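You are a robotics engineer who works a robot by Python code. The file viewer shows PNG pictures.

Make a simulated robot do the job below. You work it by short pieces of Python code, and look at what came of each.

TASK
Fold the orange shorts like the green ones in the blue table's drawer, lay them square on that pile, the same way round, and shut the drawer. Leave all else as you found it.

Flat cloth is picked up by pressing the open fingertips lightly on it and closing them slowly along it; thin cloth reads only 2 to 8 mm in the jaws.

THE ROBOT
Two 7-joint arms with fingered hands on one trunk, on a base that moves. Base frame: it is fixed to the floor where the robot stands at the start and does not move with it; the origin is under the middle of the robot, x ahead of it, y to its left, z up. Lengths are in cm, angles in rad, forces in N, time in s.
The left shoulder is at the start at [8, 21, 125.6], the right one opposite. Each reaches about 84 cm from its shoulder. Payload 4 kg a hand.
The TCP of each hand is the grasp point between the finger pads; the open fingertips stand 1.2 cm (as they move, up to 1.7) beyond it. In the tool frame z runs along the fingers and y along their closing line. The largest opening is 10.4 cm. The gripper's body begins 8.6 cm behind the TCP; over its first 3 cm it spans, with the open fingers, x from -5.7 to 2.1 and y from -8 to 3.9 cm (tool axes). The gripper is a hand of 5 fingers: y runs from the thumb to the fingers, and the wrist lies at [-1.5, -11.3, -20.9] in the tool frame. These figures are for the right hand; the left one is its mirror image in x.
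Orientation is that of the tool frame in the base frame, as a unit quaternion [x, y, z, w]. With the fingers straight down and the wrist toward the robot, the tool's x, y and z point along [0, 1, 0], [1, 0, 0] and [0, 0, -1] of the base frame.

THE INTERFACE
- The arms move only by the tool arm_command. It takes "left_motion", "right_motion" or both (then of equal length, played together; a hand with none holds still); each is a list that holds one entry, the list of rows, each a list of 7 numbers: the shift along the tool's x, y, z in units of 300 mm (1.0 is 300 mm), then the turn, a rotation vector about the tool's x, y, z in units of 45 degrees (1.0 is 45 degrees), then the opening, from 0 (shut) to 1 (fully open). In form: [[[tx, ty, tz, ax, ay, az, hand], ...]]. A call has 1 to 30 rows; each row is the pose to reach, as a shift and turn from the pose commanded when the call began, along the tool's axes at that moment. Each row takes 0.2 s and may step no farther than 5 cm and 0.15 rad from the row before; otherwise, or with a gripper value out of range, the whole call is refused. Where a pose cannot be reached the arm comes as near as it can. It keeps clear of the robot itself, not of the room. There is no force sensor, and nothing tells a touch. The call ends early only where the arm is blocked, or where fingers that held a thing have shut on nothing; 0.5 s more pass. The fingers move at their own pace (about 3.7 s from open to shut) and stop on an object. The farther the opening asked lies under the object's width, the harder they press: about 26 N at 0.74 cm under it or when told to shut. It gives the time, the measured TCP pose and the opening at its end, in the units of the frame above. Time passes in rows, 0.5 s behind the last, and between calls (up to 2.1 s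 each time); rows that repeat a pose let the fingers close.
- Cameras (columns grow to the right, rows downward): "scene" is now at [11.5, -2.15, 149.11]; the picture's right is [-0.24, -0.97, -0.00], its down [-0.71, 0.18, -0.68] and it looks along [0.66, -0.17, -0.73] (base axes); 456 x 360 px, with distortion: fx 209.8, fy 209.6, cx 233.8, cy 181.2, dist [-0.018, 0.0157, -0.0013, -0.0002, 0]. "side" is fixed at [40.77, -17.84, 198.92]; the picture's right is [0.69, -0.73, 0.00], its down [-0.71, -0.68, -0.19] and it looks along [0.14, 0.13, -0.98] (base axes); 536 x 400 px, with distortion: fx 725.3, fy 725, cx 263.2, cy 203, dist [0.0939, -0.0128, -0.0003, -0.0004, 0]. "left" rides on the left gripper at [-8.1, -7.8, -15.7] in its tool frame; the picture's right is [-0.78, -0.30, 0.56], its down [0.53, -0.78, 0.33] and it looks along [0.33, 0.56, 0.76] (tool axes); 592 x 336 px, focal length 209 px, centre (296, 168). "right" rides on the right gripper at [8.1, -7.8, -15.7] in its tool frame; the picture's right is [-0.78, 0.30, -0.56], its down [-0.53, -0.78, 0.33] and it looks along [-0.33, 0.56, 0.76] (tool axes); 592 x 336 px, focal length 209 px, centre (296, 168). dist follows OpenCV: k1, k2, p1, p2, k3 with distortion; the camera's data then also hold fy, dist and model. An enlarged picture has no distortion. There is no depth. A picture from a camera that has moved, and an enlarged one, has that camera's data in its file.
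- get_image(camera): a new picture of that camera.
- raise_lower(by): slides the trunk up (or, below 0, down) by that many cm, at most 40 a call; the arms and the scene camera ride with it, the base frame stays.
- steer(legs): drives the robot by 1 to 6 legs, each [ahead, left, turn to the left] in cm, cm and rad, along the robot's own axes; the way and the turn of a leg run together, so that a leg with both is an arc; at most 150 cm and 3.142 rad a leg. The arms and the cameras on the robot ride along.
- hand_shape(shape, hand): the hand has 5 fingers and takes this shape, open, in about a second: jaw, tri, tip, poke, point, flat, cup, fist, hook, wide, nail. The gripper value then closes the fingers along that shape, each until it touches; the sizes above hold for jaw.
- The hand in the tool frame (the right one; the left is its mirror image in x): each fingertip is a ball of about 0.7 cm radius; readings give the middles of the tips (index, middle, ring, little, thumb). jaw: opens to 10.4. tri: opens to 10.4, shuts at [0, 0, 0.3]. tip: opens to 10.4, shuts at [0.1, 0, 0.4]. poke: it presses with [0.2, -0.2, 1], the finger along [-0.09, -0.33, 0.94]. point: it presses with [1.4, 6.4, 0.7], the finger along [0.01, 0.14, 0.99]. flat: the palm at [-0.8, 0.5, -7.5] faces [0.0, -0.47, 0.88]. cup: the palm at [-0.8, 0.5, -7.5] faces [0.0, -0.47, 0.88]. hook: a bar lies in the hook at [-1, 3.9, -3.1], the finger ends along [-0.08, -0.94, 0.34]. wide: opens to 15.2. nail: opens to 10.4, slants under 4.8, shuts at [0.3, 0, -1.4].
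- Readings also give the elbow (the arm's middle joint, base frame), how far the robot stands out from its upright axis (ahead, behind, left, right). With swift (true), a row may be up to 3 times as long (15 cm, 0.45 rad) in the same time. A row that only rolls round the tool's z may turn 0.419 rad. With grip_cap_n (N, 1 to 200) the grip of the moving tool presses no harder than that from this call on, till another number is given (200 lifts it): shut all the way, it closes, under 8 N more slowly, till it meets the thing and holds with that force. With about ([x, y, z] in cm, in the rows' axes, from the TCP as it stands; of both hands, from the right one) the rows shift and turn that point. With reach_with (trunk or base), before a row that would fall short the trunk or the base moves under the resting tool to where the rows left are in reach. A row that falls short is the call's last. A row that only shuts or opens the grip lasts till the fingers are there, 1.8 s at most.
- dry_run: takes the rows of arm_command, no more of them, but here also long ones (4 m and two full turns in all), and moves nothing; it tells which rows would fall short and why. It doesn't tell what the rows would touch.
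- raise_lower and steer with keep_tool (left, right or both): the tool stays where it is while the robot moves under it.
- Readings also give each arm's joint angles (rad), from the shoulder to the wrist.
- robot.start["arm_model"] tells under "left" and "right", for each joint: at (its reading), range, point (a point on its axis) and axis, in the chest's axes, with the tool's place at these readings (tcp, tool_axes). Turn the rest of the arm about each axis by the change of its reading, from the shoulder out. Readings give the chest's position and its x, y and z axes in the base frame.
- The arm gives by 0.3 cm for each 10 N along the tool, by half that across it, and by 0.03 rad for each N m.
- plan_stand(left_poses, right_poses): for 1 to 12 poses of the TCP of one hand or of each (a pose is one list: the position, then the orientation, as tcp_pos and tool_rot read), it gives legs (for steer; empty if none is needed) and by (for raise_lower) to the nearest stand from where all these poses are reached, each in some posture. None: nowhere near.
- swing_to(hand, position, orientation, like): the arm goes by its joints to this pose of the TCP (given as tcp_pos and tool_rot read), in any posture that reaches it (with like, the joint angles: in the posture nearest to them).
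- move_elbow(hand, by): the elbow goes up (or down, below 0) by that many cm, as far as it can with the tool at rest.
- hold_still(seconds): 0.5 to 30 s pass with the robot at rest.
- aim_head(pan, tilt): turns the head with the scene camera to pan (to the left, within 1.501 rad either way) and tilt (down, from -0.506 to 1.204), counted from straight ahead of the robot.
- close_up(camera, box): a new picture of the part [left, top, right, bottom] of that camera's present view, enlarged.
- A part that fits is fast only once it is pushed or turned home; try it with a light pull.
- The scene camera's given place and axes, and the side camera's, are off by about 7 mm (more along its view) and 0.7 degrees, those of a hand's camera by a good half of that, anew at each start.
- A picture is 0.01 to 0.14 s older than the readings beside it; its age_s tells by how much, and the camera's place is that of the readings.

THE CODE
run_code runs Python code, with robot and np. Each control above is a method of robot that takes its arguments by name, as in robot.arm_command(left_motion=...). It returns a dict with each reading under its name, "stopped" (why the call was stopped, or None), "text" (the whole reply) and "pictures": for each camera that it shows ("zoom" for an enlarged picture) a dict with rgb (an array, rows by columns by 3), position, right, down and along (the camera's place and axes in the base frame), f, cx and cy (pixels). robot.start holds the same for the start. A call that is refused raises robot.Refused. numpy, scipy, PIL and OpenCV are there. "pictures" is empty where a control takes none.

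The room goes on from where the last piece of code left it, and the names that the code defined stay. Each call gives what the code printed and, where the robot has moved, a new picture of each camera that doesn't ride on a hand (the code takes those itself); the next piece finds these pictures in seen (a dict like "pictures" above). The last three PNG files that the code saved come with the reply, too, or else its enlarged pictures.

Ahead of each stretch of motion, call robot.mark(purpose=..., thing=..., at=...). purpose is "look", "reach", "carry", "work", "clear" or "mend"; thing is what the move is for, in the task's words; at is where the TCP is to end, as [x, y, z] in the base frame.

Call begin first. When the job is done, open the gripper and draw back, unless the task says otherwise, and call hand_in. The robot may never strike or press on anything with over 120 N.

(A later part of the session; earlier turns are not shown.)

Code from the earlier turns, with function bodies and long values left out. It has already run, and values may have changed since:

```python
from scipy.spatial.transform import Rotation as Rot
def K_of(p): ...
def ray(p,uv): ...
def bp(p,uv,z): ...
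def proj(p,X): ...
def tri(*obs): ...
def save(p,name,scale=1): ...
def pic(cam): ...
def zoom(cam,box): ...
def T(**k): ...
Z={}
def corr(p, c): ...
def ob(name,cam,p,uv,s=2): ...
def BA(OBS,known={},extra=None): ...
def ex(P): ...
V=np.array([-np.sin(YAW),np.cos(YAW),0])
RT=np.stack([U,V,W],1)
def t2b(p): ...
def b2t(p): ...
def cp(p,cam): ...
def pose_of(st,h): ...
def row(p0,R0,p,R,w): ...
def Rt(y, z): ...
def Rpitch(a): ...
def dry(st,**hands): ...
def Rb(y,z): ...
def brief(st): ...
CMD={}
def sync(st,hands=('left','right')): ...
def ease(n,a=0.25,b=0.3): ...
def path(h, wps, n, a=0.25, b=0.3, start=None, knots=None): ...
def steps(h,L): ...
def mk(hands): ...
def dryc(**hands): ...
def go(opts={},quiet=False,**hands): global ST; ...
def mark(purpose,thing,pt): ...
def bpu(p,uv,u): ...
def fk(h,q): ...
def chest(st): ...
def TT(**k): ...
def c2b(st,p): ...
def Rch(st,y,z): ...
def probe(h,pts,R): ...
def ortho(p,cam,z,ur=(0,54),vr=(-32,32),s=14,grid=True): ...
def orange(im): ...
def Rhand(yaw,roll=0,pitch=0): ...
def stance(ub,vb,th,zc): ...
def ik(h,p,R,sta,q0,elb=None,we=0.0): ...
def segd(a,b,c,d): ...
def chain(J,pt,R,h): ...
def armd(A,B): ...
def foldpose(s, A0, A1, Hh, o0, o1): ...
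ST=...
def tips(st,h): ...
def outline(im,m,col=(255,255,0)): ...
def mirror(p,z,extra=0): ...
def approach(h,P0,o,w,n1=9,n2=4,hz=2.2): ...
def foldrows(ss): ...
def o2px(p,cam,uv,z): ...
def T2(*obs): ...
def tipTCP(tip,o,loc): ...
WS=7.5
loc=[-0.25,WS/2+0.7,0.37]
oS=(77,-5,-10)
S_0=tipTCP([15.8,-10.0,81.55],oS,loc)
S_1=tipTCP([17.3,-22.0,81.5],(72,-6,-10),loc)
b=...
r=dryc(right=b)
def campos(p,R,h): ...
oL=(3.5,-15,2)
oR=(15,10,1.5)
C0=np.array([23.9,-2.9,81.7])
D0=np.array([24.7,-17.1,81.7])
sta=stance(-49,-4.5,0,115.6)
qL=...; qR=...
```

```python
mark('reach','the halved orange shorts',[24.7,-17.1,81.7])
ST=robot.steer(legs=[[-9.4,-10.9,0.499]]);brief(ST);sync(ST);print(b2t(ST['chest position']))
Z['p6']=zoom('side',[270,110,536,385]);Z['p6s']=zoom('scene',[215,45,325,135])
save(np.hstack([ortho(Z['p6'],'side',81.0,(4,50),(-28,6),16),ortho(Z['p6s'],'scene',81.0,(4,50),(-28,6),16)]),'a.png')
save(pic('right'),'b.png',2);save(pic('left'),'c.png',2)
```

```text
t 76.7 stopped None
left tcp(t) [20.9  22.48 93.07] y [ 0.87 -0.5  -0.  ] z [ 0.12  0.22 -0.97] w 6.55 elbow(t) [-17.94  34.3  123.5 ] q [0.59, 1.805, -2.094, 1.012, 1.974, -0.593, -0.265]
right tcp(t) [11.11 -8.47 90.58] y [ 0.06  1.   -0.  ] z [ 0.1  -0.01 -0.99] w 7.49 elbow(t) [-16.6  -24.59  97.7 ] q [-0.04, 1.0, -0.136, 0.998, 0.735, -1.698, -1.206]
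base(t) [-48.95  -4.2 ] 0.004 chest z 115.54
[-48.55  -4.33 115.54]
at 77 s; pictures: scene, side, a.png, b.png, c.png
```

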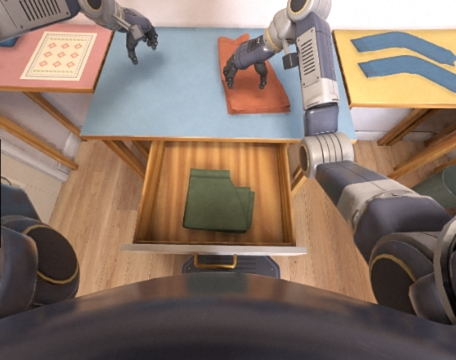

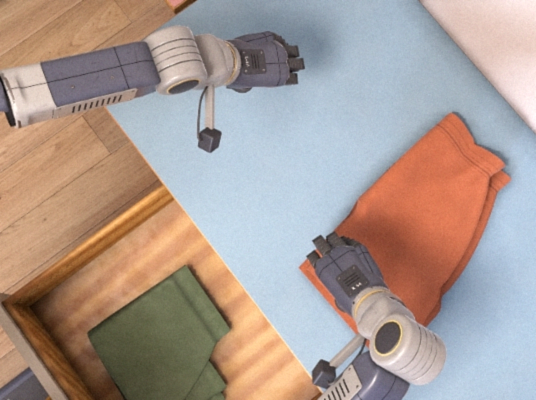

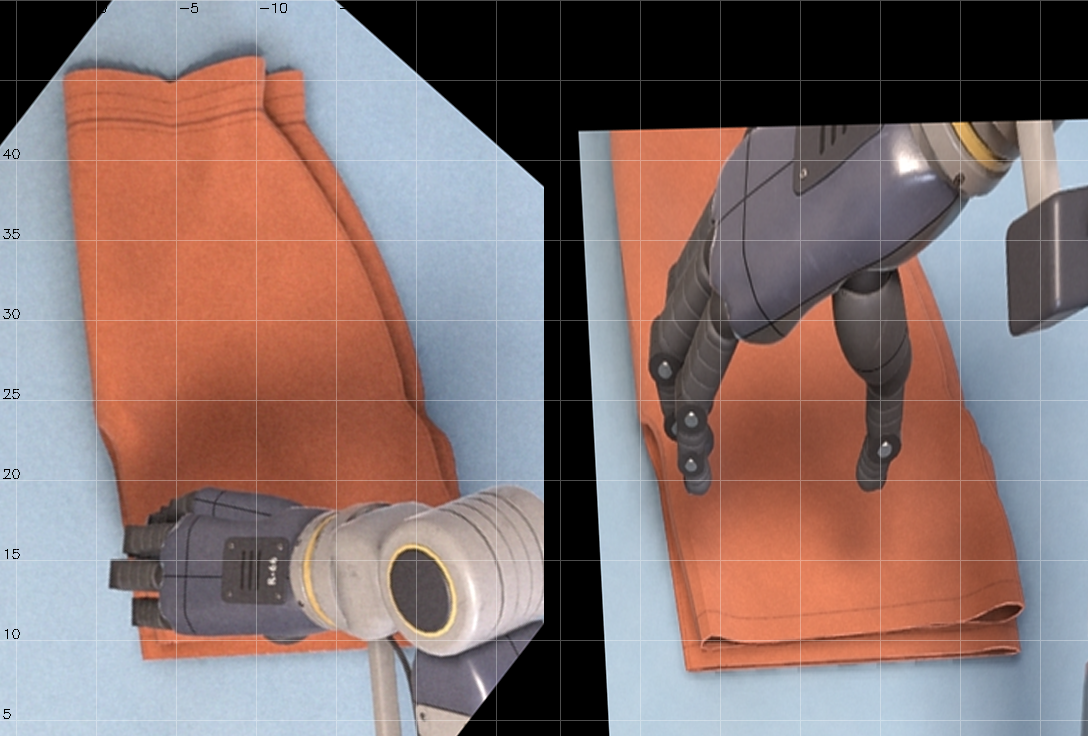

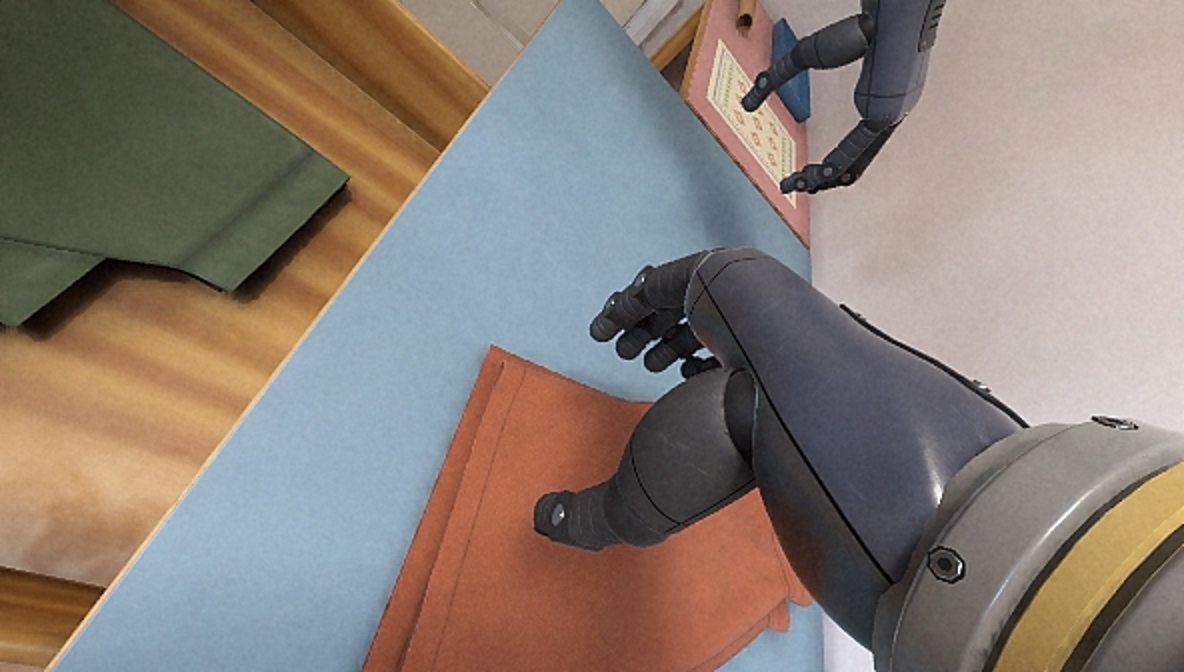

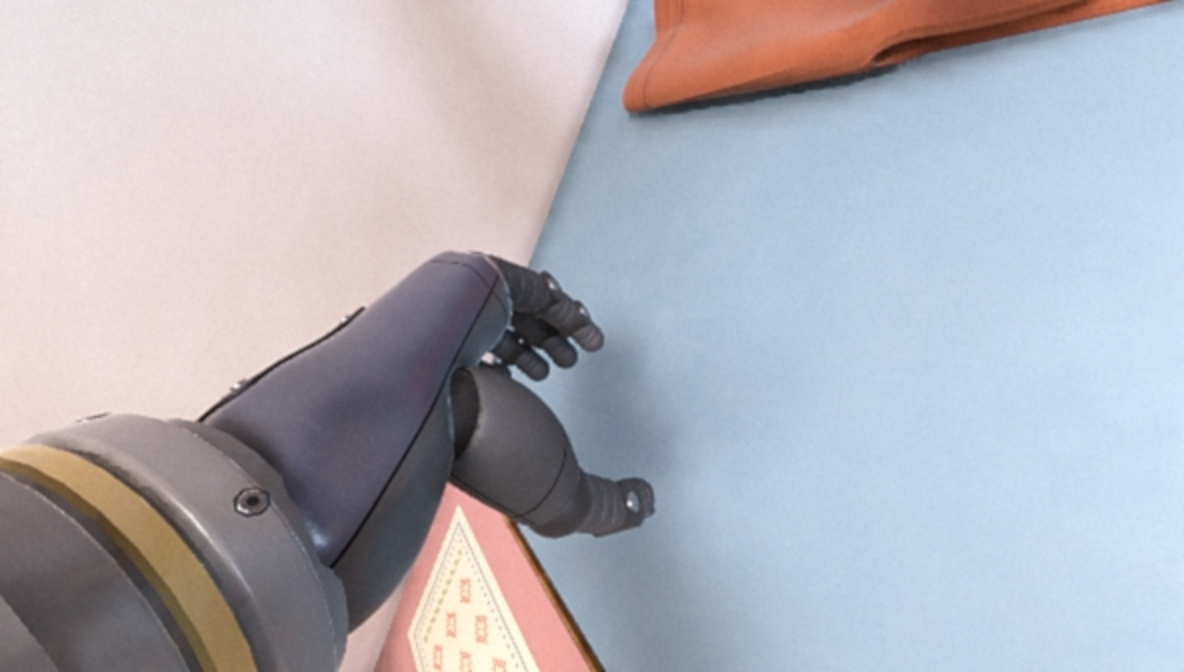

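```python
oL=(4,-15,3);oR=(15,10.5,2);W0=7.2
C0=np.array([23.9,-3.3,81.52]);D0=np.array([24.9,-17.2,81.48])
a=path('left',[(t2b([22.5,6,90.5]),Rhand(-8,-8,2),7),(t2b(C0+[0,0.6,4]),Rhand(*oL),W0),(t2b(C0),Rhand(*oL),W0)],20,a=0.35,b=0.45)
b=path('right',[(t2b([19,-15,89.5]),Rhand(42,4,1),W0),(t2b(D0+[-0.3,-0.3,4]),Rhand(*oR),W0),(t2b(D0),Rhand(*oR),W0)],20,a=0.2,b=0.5)
print(min(np.linalg.norm(campos(b2t(x[0]),x[1],'left')-campos(b2t(y[0]),y[1],'right')) for x,y in zip(a,b)))
r=dryc(left=a,right=b)
ds=[[-1,3,10],[-3,10.4,18],[-12,10.4,9],[-24,10.4,4],[-29,10.4,0],[-34,10.4,-5],[-40,10.4,-8],[-44,10.4,-9.5],[-48.3,10.4,-10.5],[-49,10.4,-4],[-46,14,5]]
r2=dryc(left=a[1::2]+[(t2b(C0+d),Rhand(*oL),1) for d in ds],right=b[1::2]+[(t2b(D0+d),Rhand(*oR),1) for d in ds])
if 'fall short' not in r['text'] and 'fall short' not in r2['text']:
    mark('reach','the halved orange shorts',D0)
    go(opts=dict(grip_cap_n=9),left=a,right=b)
    print(tips(ST,'left'));print(tips(ST,'right'))
    save(pic('left'),'a.png',2);save(pic('right'),'b.png',2);save(zoom('scene',[200,30,330,135]),'c.png',2)
```

```text
6.622521090259927
left max step [2.44 0.06]
right max step [1.5  0.09]
every row is in reach
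left max step [13.    0.13]
right max step [13.    0.18]
left hand would fall short: row 21 (row 21: the arm would meet the robot's body; short by 4.5 cm and 0.0 rad; the last pose is in reach with the trunk moved by 5.0 cm; with reach_with the robot looks for a place from which the rows are in reach)
at 77 s; pictures: scene, side
```

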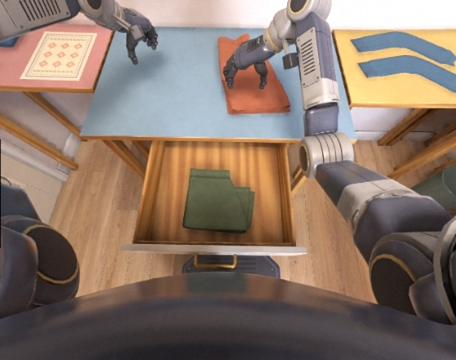

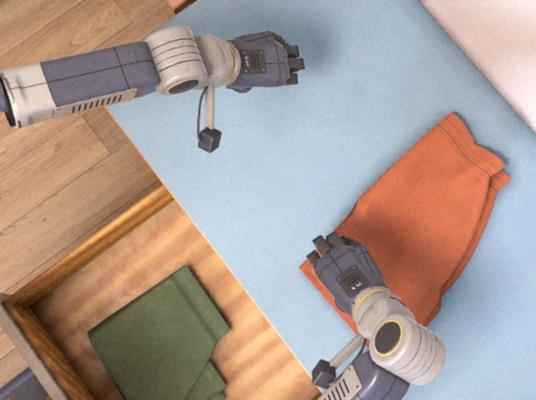

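```python
mark('reach','the halved orange shorts',D0)
go(opts=dict(grip_cap_n=9),left=a,right=b)
print(tips(ST,'left'));print(tips(ST,'right'))
save(pic('left'),'a.png',2);save(pic('right'),'b.png',2);save(zoom('scene',[190,25,330,135]),'c.png',2)
```

```text
left err(t) [ 0.11 -0.05  0.22] 0.005
right err(t) [ 0.02 -0.11  0.15] 0.002
t 81.1 stopped None
left tcp(t) [24.01 -3.35 81.74] y [1.   0.08 0.05] z [ 0.07 -0.25 -0.96] w 7.33 elbow(t) [-11.08  18.77 113.7 ] q [0.012, 1.473, -2.131, 0.646, 1.484, -0.503, 1.089]
right tcp(t) [ 24.92 -17.31  81.63] y [0.97 0.25 0.03] z [-0.01  0.18 -0.98] w 7.29 elbow(t) [-15.67 -25.35  99.2 ] q [0.003, 1.059, 0.005, 0.531, 0.365, -0.979, -0.311]
base(t) [-48.95  -4.21] 0.004 chest z 115.62
[[28.39 -3.66 81.68]
 [28.25 -2.03 81.32]
 [28.07 -0.25 81.32]
 [28.11  1.25 82.15]
 [19.65 -3.79 81.26]]
[[ 29.01 -15.55  81.51]
 [ 29.44 -17.2   81.32]
 [ 29.83 -18.87  81.28]
 [ 30.34 -20.42  82.31]
 [ 20.64 -18.4   81.19]]
at 81 s; pictures: scene, side, a.png, b.png, c.png
```

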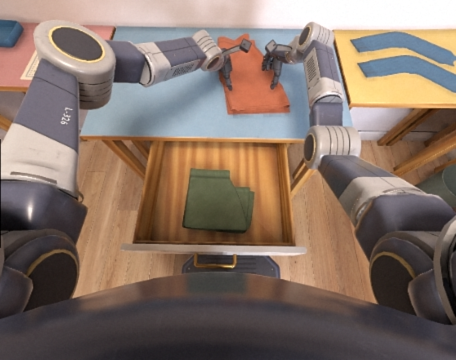

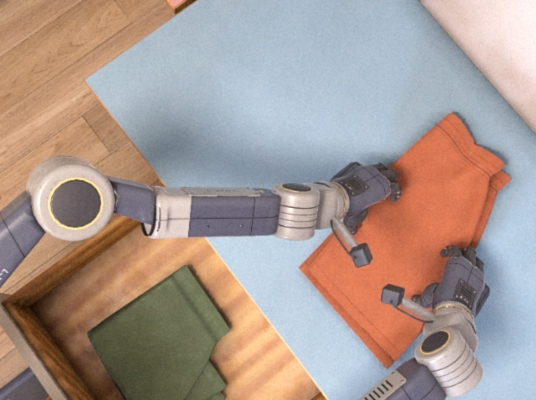

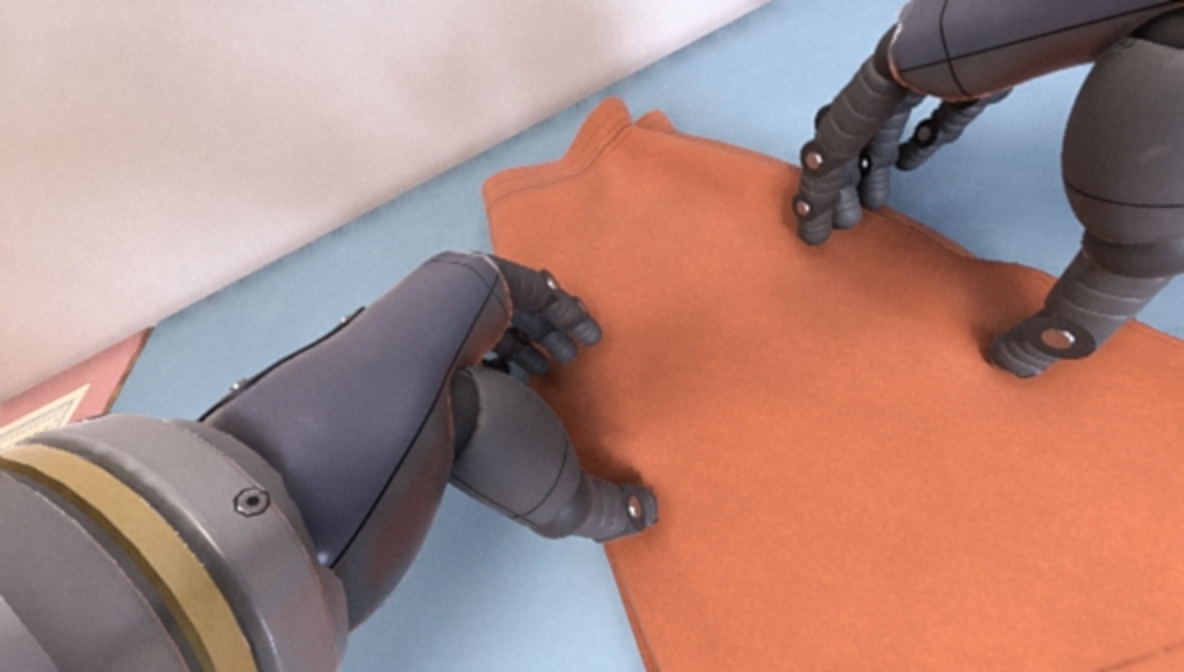

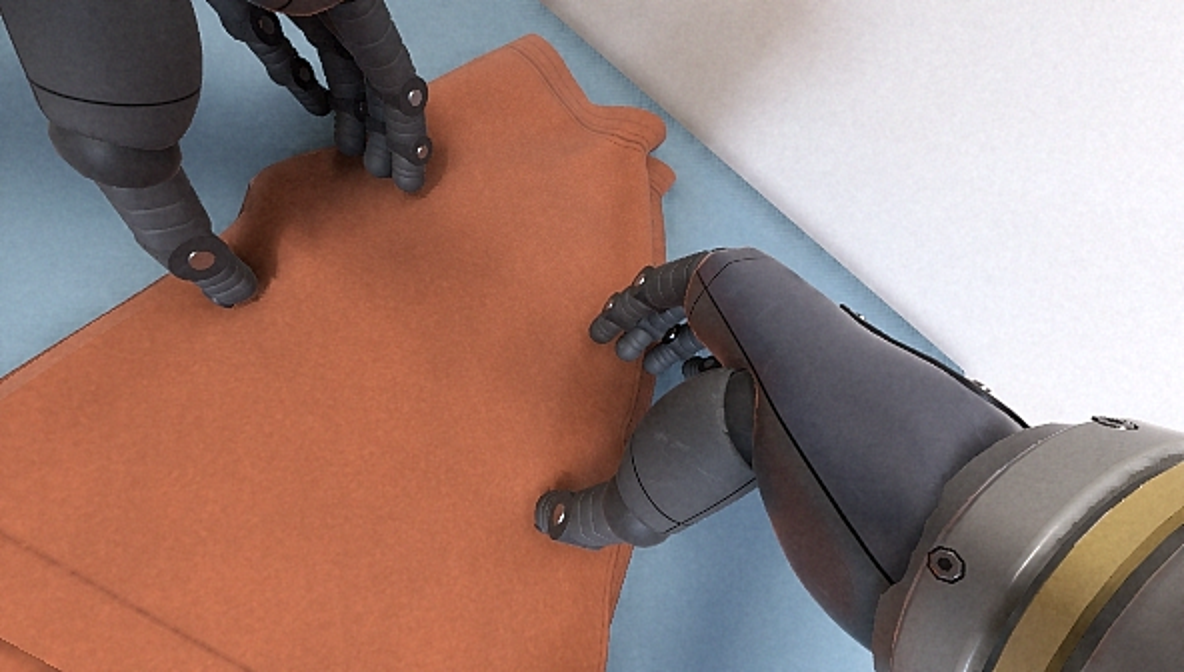

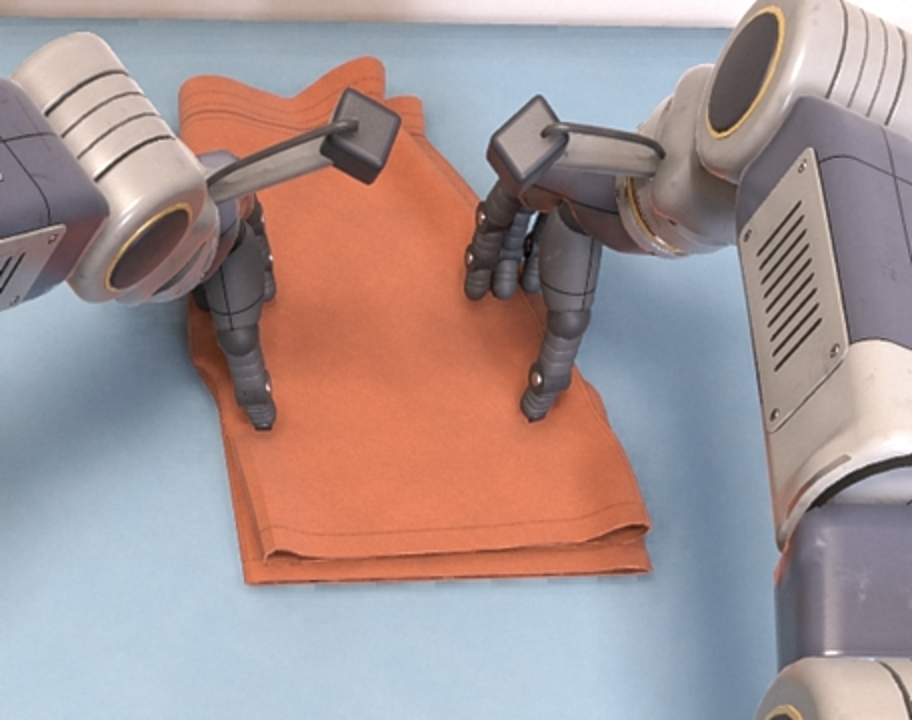

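```python
oL=(4,-15,2.7);oR=(15,10.5,1.2)
C0=np.array([23.9,-3.3,81.45]);D0=np.array([24.9,-17.2,81.36])
ws=[W0-0.4*(i+1) for i in range(8)]
a=[(t2b(C0+[0,0,0.002*(i%2)]),Rhand(*oL),w) for i,w in enumerate(ws)];b=[(t2b(D0+[0,0,0.002*(i%2)]),Rhand(*oR),w) for i,w in enumerate(ws)]
mark('work','the halved orange shorts',D0)
go(left=a,right=b)
print(ST['left_fingertips'],ST['right_fingertips'])
save(pic('left'),'a.png',2);save(pic('right'),'b.png',2);save(zoom('scene',[190,25,330,135]),'c.png',2)
```

```text
left err(t) [ 0.25 -0.05  0.22] 0.007
right err(t) [ 0.18 -0.05  0.22] 0.012
t 85.1 stopped None
left tcp(t) [24.15 -3.35 81.67] y [1.   0.08 0.05] z [ 0.07 -0.25 -0.97] w 3.31 elbow(t) [-11.07  18.67 113.5 ] q [0.005, 1.466, -2.121, 0.628, 1.494, -0.51, 1.066]
right tcp(t) [ 25.08 -17.25  81.58] y [0.97 0.25 0.03] z [-0.02  0.18 -0.98] w 3.39 elbow(t) [-15.47 -25.32  99.4 ] q [0.003, 1.068, 0.007, 0.511, 0.367, -0.972, -0.312]
base(t) [-48.95  -4.21] 0.004 chest z 115.61
[[-0.59, 2.27, 0.31], [1.1, 2.49, 0.37], [2.62, 2.22, 0.0], [4.32, 2.23, -1.17], [0.04, -1.77, 0.27]] [[0.62, 2.15, 0.27], [-1.02, 2.65, 0.28], [-2.84, 2.09, 0.11], [-4.17, 2.31, -1.27], [-0.04, -1.72, 0.21]]
at 85 s; pictures: scene, side, a.png, b.png, c.png
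```

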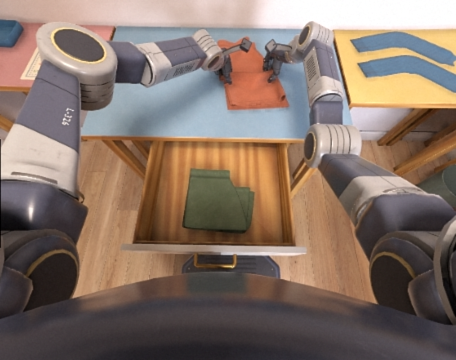

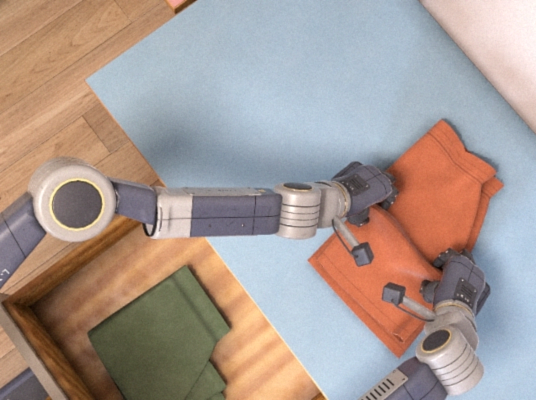

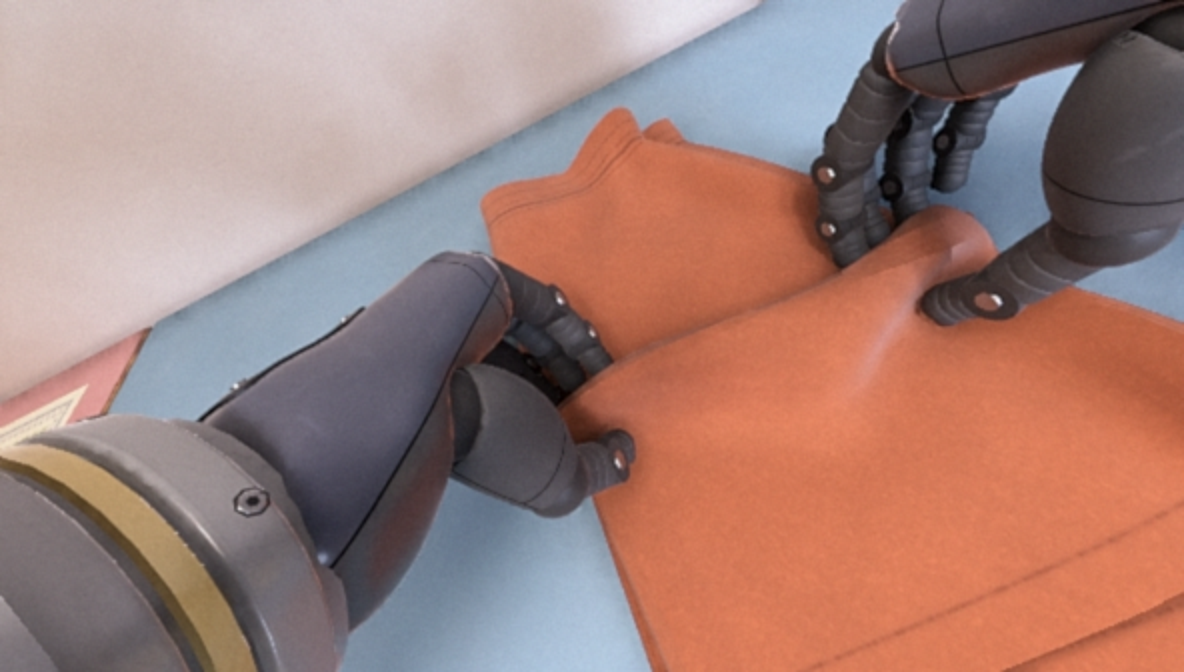

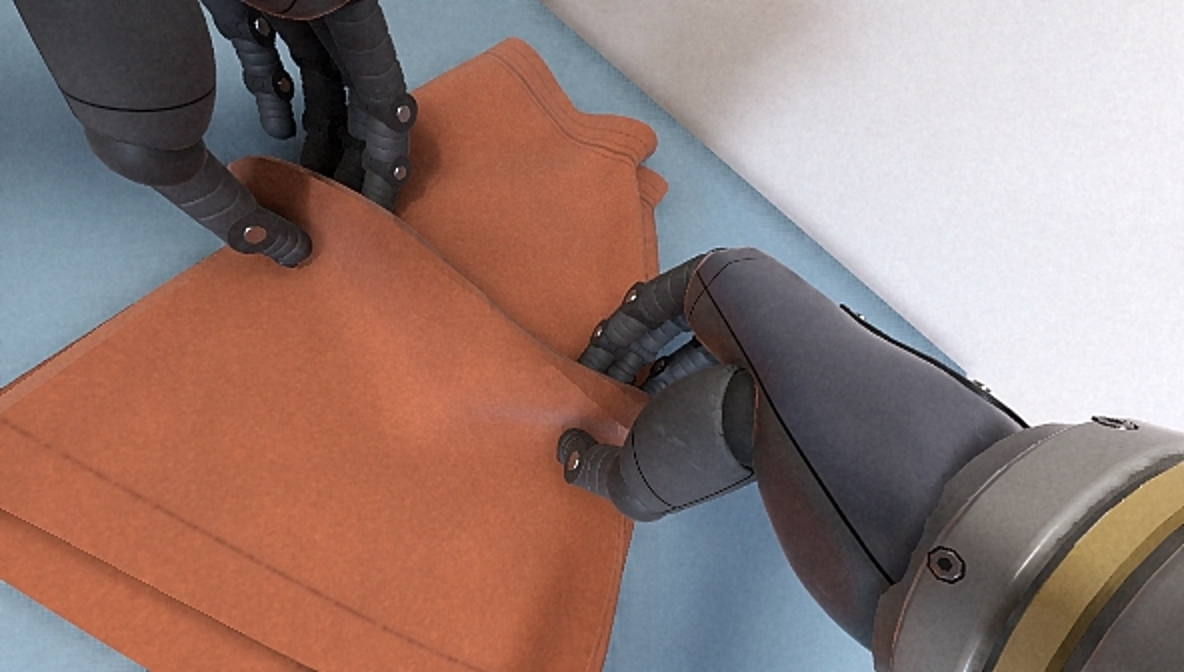

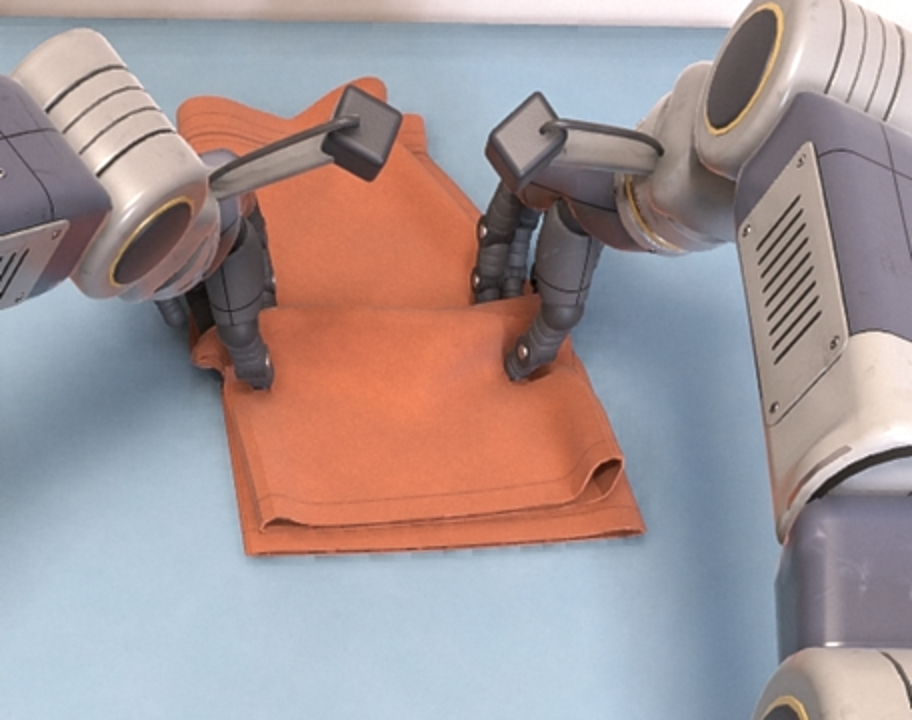

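```python
Z['p7']=zoom('side',[270,110,536,385])
save(np.hstack([ortho(Z['p6'],'side',81.0,(4,50),(-28,6),16),ortho(Z['p7'],'side',81.0,(4,50),(-28,6),16)]),'a.png')
save(zoom('scene',[245,60,300,115]),'b.png',2)
```

```text
at 85 s; pictures: a.png, b.png
```

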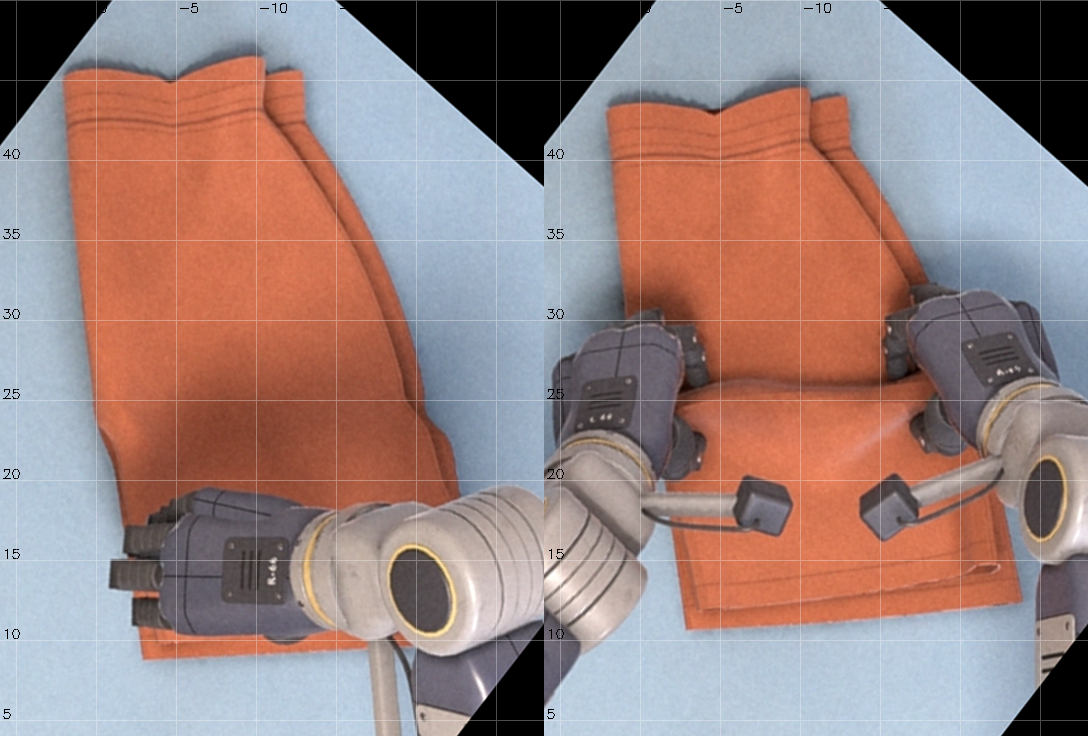

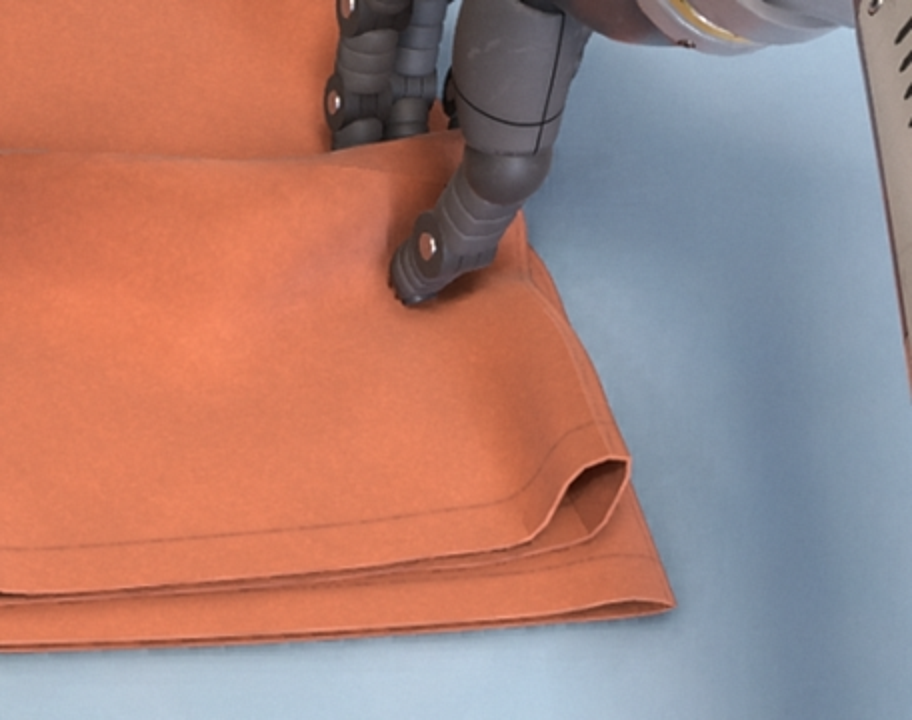

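```python
ws=[3.0,2.5,2.0,1.5,1.0,0.5,0.0]
a=[(t2b(C0+[0.1,0,0.015*(i+1)]),Rhand(*oL),w) for i,w in enumerate(ws)];b=[(t2b(D0+[0.1,0,0.015*(i+1)]),Rhand(*oR),w) for i,w in enumerate(ws)]
go(opts=dict(grip_cap_n=7),left=a,right=b)
print(ST['left_fingertips'],ST['right_fingertips'])
save(pic('left'),'a.png',2);save(pic('right'),'b.png',2);save(zoom('scene',[190,25,330,135]),'c.png',2)
```

```text
left err(t) [ 0.2  -0.07  0.21] 0.006
right err(t) [ 0.15 -0.01  0.11] 0.009
t 87.1 stopped None
left tcp(t) [24.2  -3.37 81.77] y [1.   0.08 0.05] z [ 0.07 -0.25 -0.97] w 1.83 elbow(t) [-11.07  18.67 113.5 ] q [0.005, 1.466, -2.114, 0.625, 1.501, -0.513, 1.054]
right tcp(t) [ 25.15 -17.21  81.58] y [0.97 0.25 0.03] z [-0.02  0.18 -0.98] w 2.22 elbow(t) [-15.37 -25.31  99.6 ] q [0.002, 1.075, 0.007, 0.503, 0.365, -0.97, -0.312]
base(t) [-48.95  -4.21] 0.004 chest z 115.61
[[-0.6, 1.5, 0.21], [1.07, 1.58, 0.38], [2.7, 1.46, 0.08], [4.18, 1.51, -1.27], [-0.09, -0.95, 0.09]] [[0.66, 1.56, 0.39], [-0.97, 1.88, 0.3], [-2.75, 1.36, 0.03], [-4.19, 1.63, -1.17], [-0.01, -1.05, 0.11]]
at 87 s; pictures: scene, side, a.png, b.png, c.png
```

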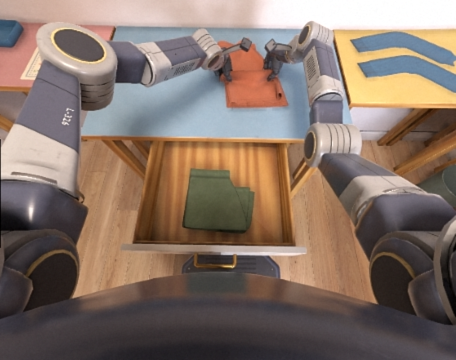

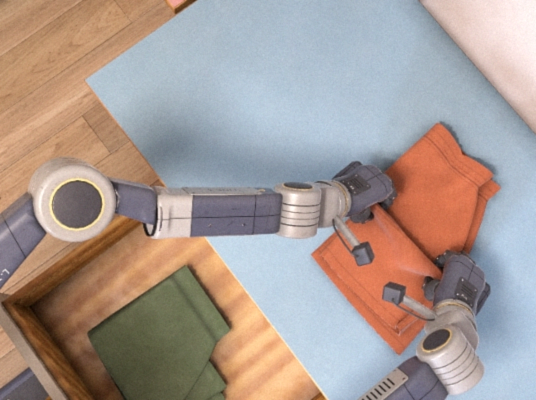

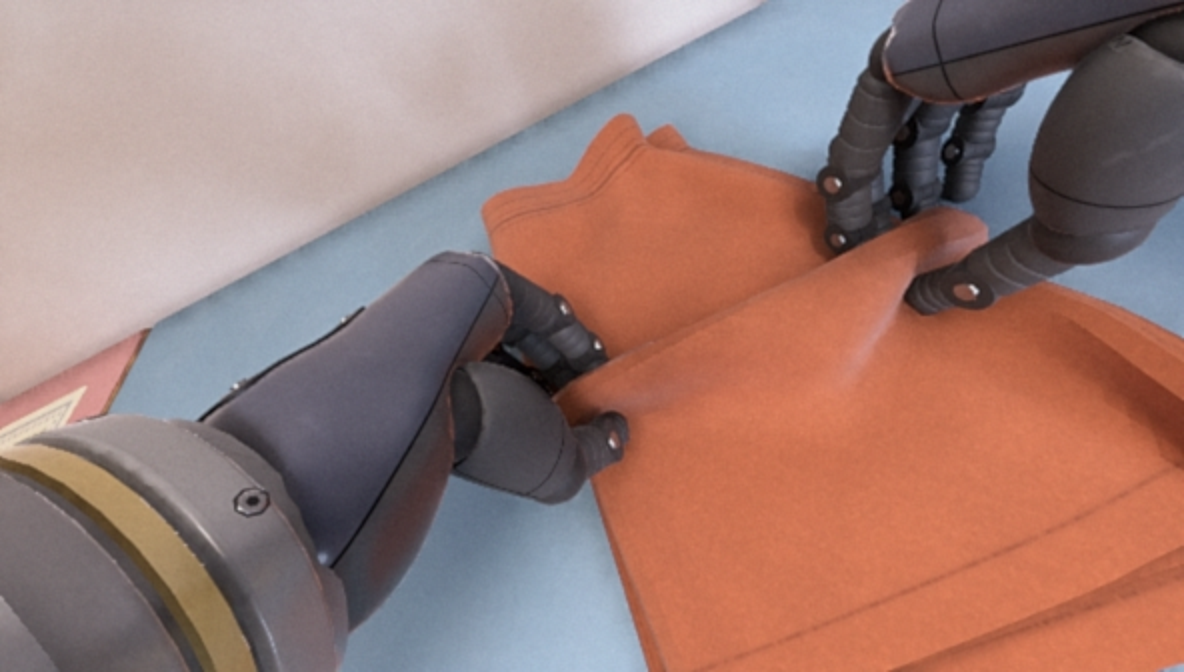

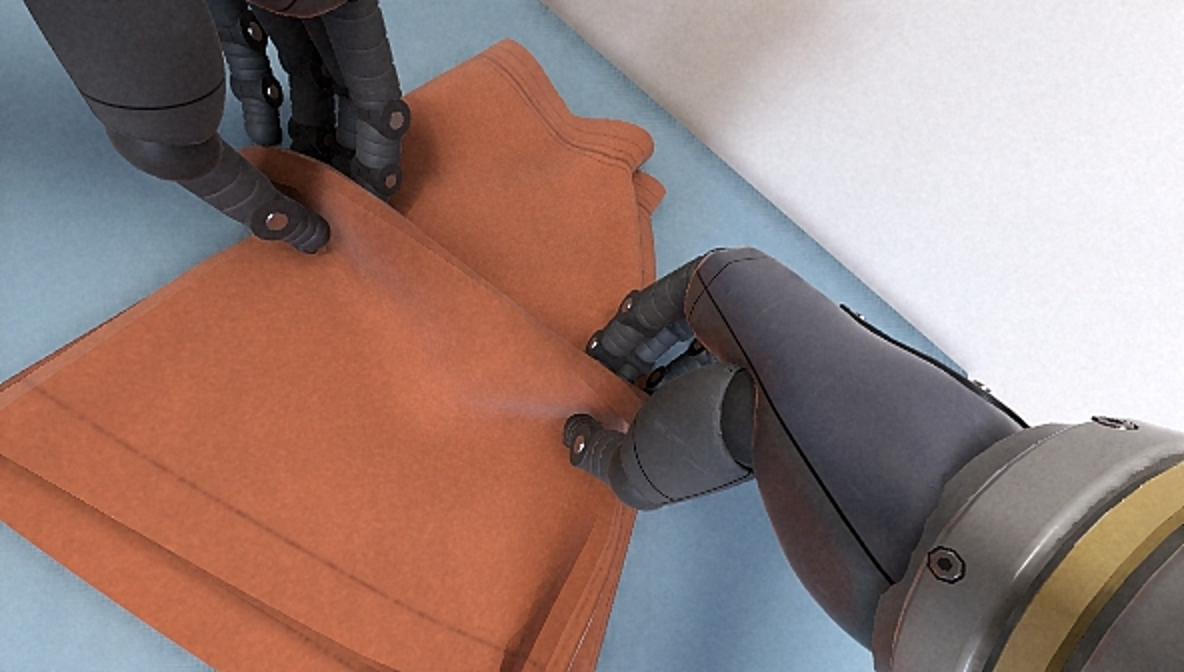

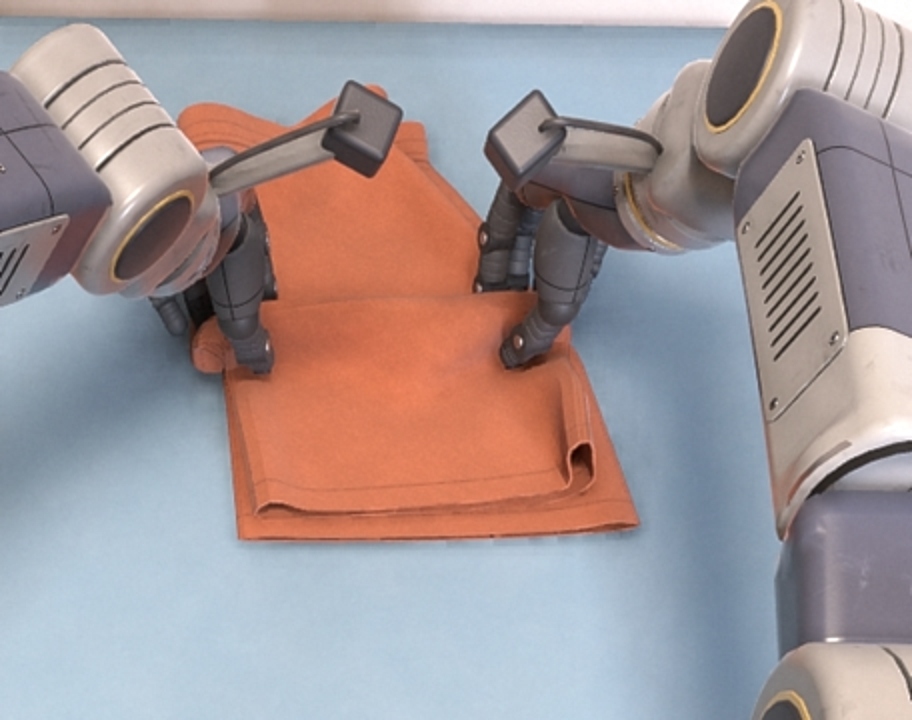

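```python
GL=[b2t(CMD['left'][0]),CMD['left'][1]];GR=[b2t(CMD['right'][0]),CMD['right'][1]]
M0=(GL[0]+GR[0])/2;print(M0)
def both(M,rot,pitch=0,w=0):
    Rz=Rot.from_rotvec([0,0,np.radians(rot)]);Ry=Rot.from_rotvec(-np.radians(pitch)*V)
    out=[]
    for p,R in (GL,GR):
        out.append((t2b(np.array(M,float)+Rz.apply(p-M0)),Ry*Rz*R,w))
    return out
def bpath(wps,n,**k):
    W_=[both(*w) for w in wps]
    prev=np.array([(b2t(CMD['left'][0])+b2t(CMD['right'][0]))/2]+[w[0] for w in wps],float)
    d=np.cumsum(np.linalg.norm(np.diff(prev,axis=0),axis=1));kn=d/d[-1]
    return path('left',[w[0] for w in W_],n,knots=kn,**k),path('right',[w[1] for w in W_],n,knots=kn,**k)
a,b=bpath([(M0+[-0.3,0,4],0),([22.5,-8.5,93],-2),([17,0.6,102.5],-6)],22,a=0.5,b=0.3)
r=dryc(left=a,right=b)
if 'fall short' not in r['text']:
    mark('carry','the orange shorts',[-24.5,-6.3,71.2])
    go(left=a,right=b)
    print(ST['left_fingertips'],ST['right_fingertips'])
    save(pic('left'),'a.png',2);save(pic('right'),'b.png',2);save(zoom('scene',[150,10,300,130]),'c.png',2)
```

```text
[ 24.5  -10.25  81.51]
left max step [1.61 0.01]
right max step [1.65 0.01]
every row is in reach
left err(t) [ 0.06 -0.   -0.11] 0.004
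right err(t) [ 0.08  0.02 -0.02] 0.005
t 92.0 stopped None
left tcp(t) [ 17.28   7.56 102.43] y [ 1.   -0.02  0.04] z [ 0.04 -0.26 -0.96] w 1.29 elbow(t) [-18.03  34.19 123.8 ] q [0.579, 1.841, -1.709, 1.257, 1.588, -0.834, 0.826]
right tcp(t) [ 16.85  -6.34 102.44] y [0.99 0.15 0.02] z [-0.01  0.18 -0.98] w 1.36 elbow(t) [-14.75 -20.15 101.6 ] q [-0.199, 1.154, -0.091, 1.134, 0.152, -1.595, 0.237]
base(t) [-48.95  -4.21] 0.004 chest z 115.54
[[-0.53, 1.43, 0.43], [1.07, 1.28, 0.26], [2.76, 0.96, 0.15], [4.32, 1.07, -1.22], [-0.02, -0.91, 0.19]] [[0.64, 1.28, 0.27], [-1.12, 1.49, 0.35], [-2.88, 1.0, 0.01], [-4.36, 1.2, -1.16], [0.05, -0.77, 0.06]]
at 93 s; pictures: scene, side, a.png, b.png, c.png
```

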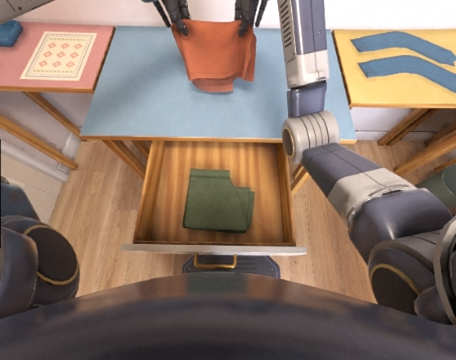

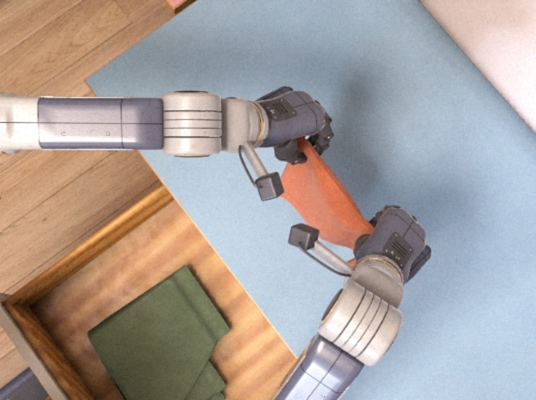

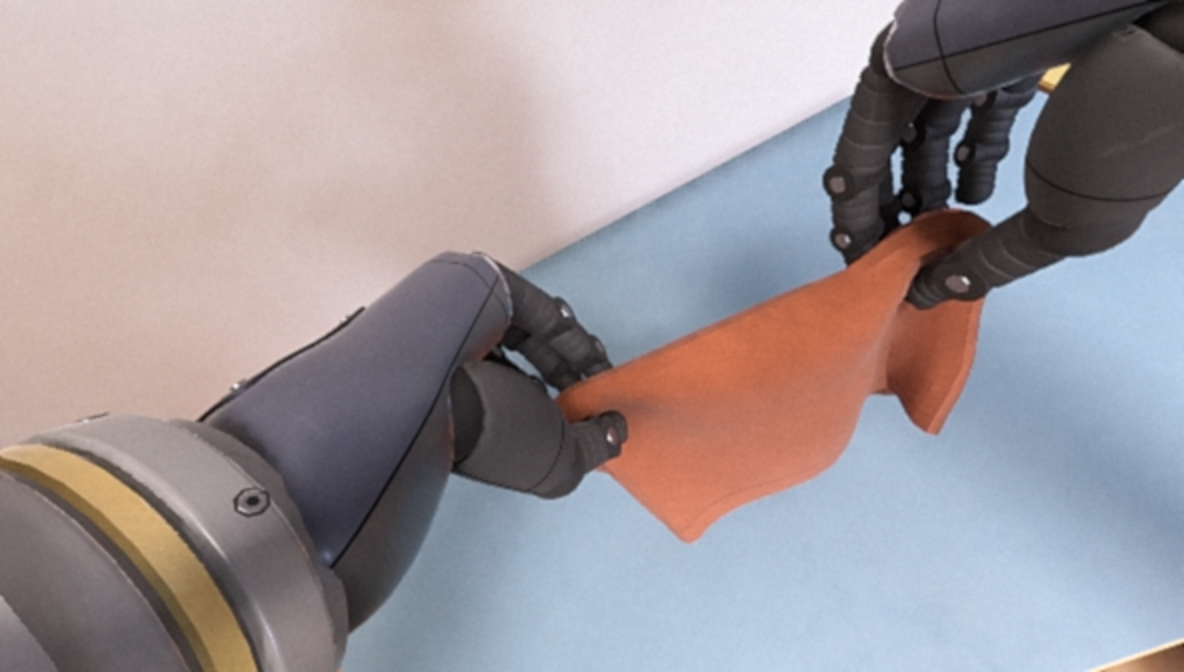

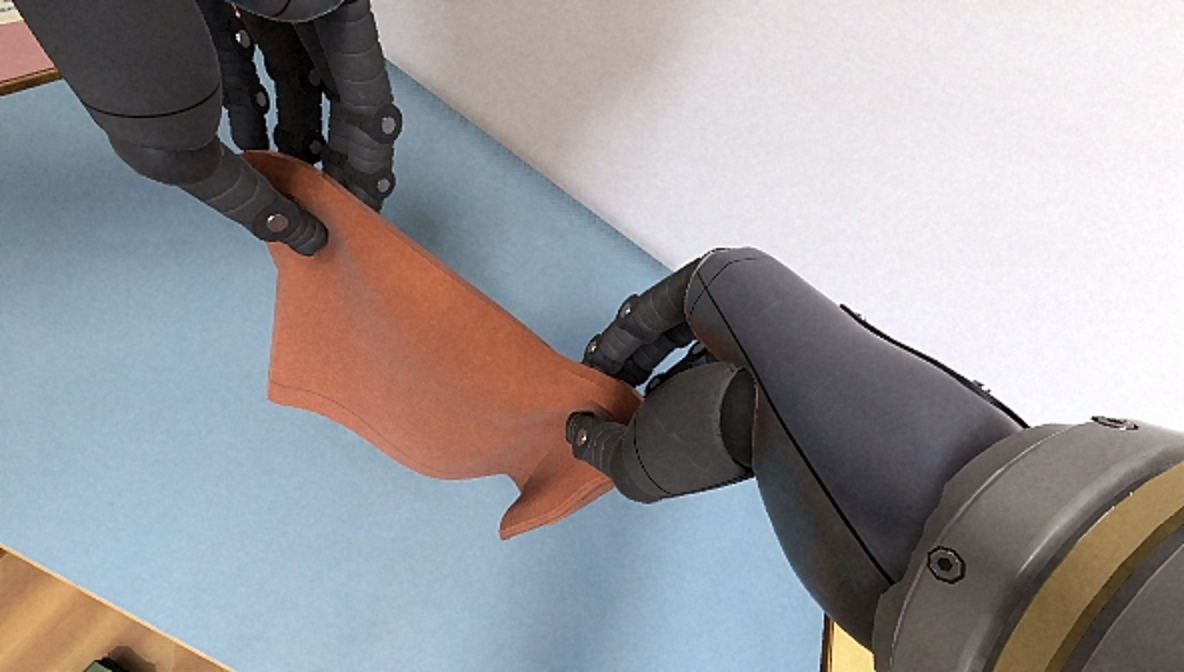

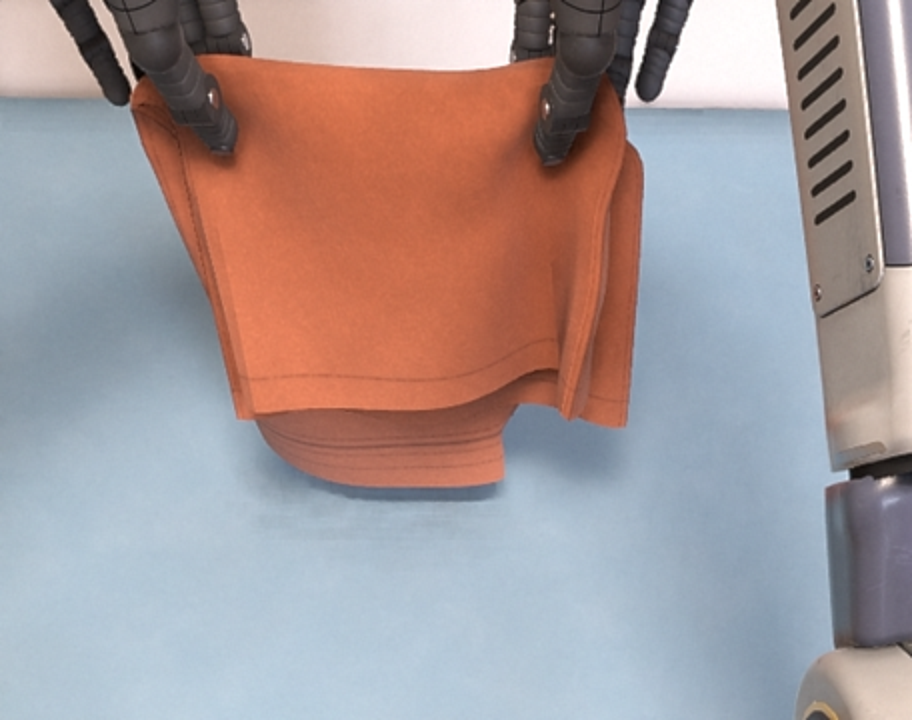

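```python
PL=pic('left');PR=pic('right');PS=zoom('scene',[150,10,300,130])
def T3(**k):
    d=dict(left=PL,right=PR,scene=PS)
    return T2(*[(d[c],c,np.array(v)/2) for c,v in k.items()])
print('outer corner',T3(left=(935,433),right=(503,540),scene=(568,420)))
print('valley',T3(left=(887,393),right=(510,477),scene=(545,370)))
print('inner corner',T3(left=(690,543),right=(268,400),scene=(252,413)))
print('belly',T3(left=(830,470),right=(440,478),scene=(450,405)))
print('ridge L',T3(right=(245,153),scene=(133,100)))
q=cp(PS,'scene')
for uv in [(503,482),(627,426),(330,483),(260,425)]:
    print(uv,[bpu(q,np.array(uv)/2,u) for u in (16,18,20)])
save(zoom('side',[260,120,420,290]),'a.png',2);save(zoom('scene',[225,15,275,100]),'b.png',2)
```

```text
outer corner (array([12.48, -7.69, 91.03]), [0.2, 0.13, 0.14])
valley (array([15.43, -6.48, 91.58]), [0.51, 0.41, 0.23])
inner corner (array([12.16,  7.69, 91.38]), [0.28, 0.14, 0.2])
belly (array([13.22, -2.02, 91.01]), [0.27, 0.51, 0.29])
ridge L (array([ 17.59,  11.49, 102.51]), [0.13, 0.13])
(503, 482) [array([16.  , -4.34, 83.5 ]), array([18.  , -4.31, 81.54]), array([20.  , -4.29, 79.58])]
(627, 426) [array([ 16.  , -10.89,  87.44]), array([ 18.  , -11.11,  85.63]), array([ 20.  , -11.32,  83.81])]
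(330, 483) [array([16.  ,  5.36, 83.24]), array([18.  ,  5.74, 81.27]), array([20.  ,  6.12, 79.3 ])]
(260, 425) [array([16.  ,  8.59, 87.13]), array([18.  ,  9.09, 85.31]), array([20.  ,  9.59, 83.48])]
at 94 s; pictures: a.png, b.png
```

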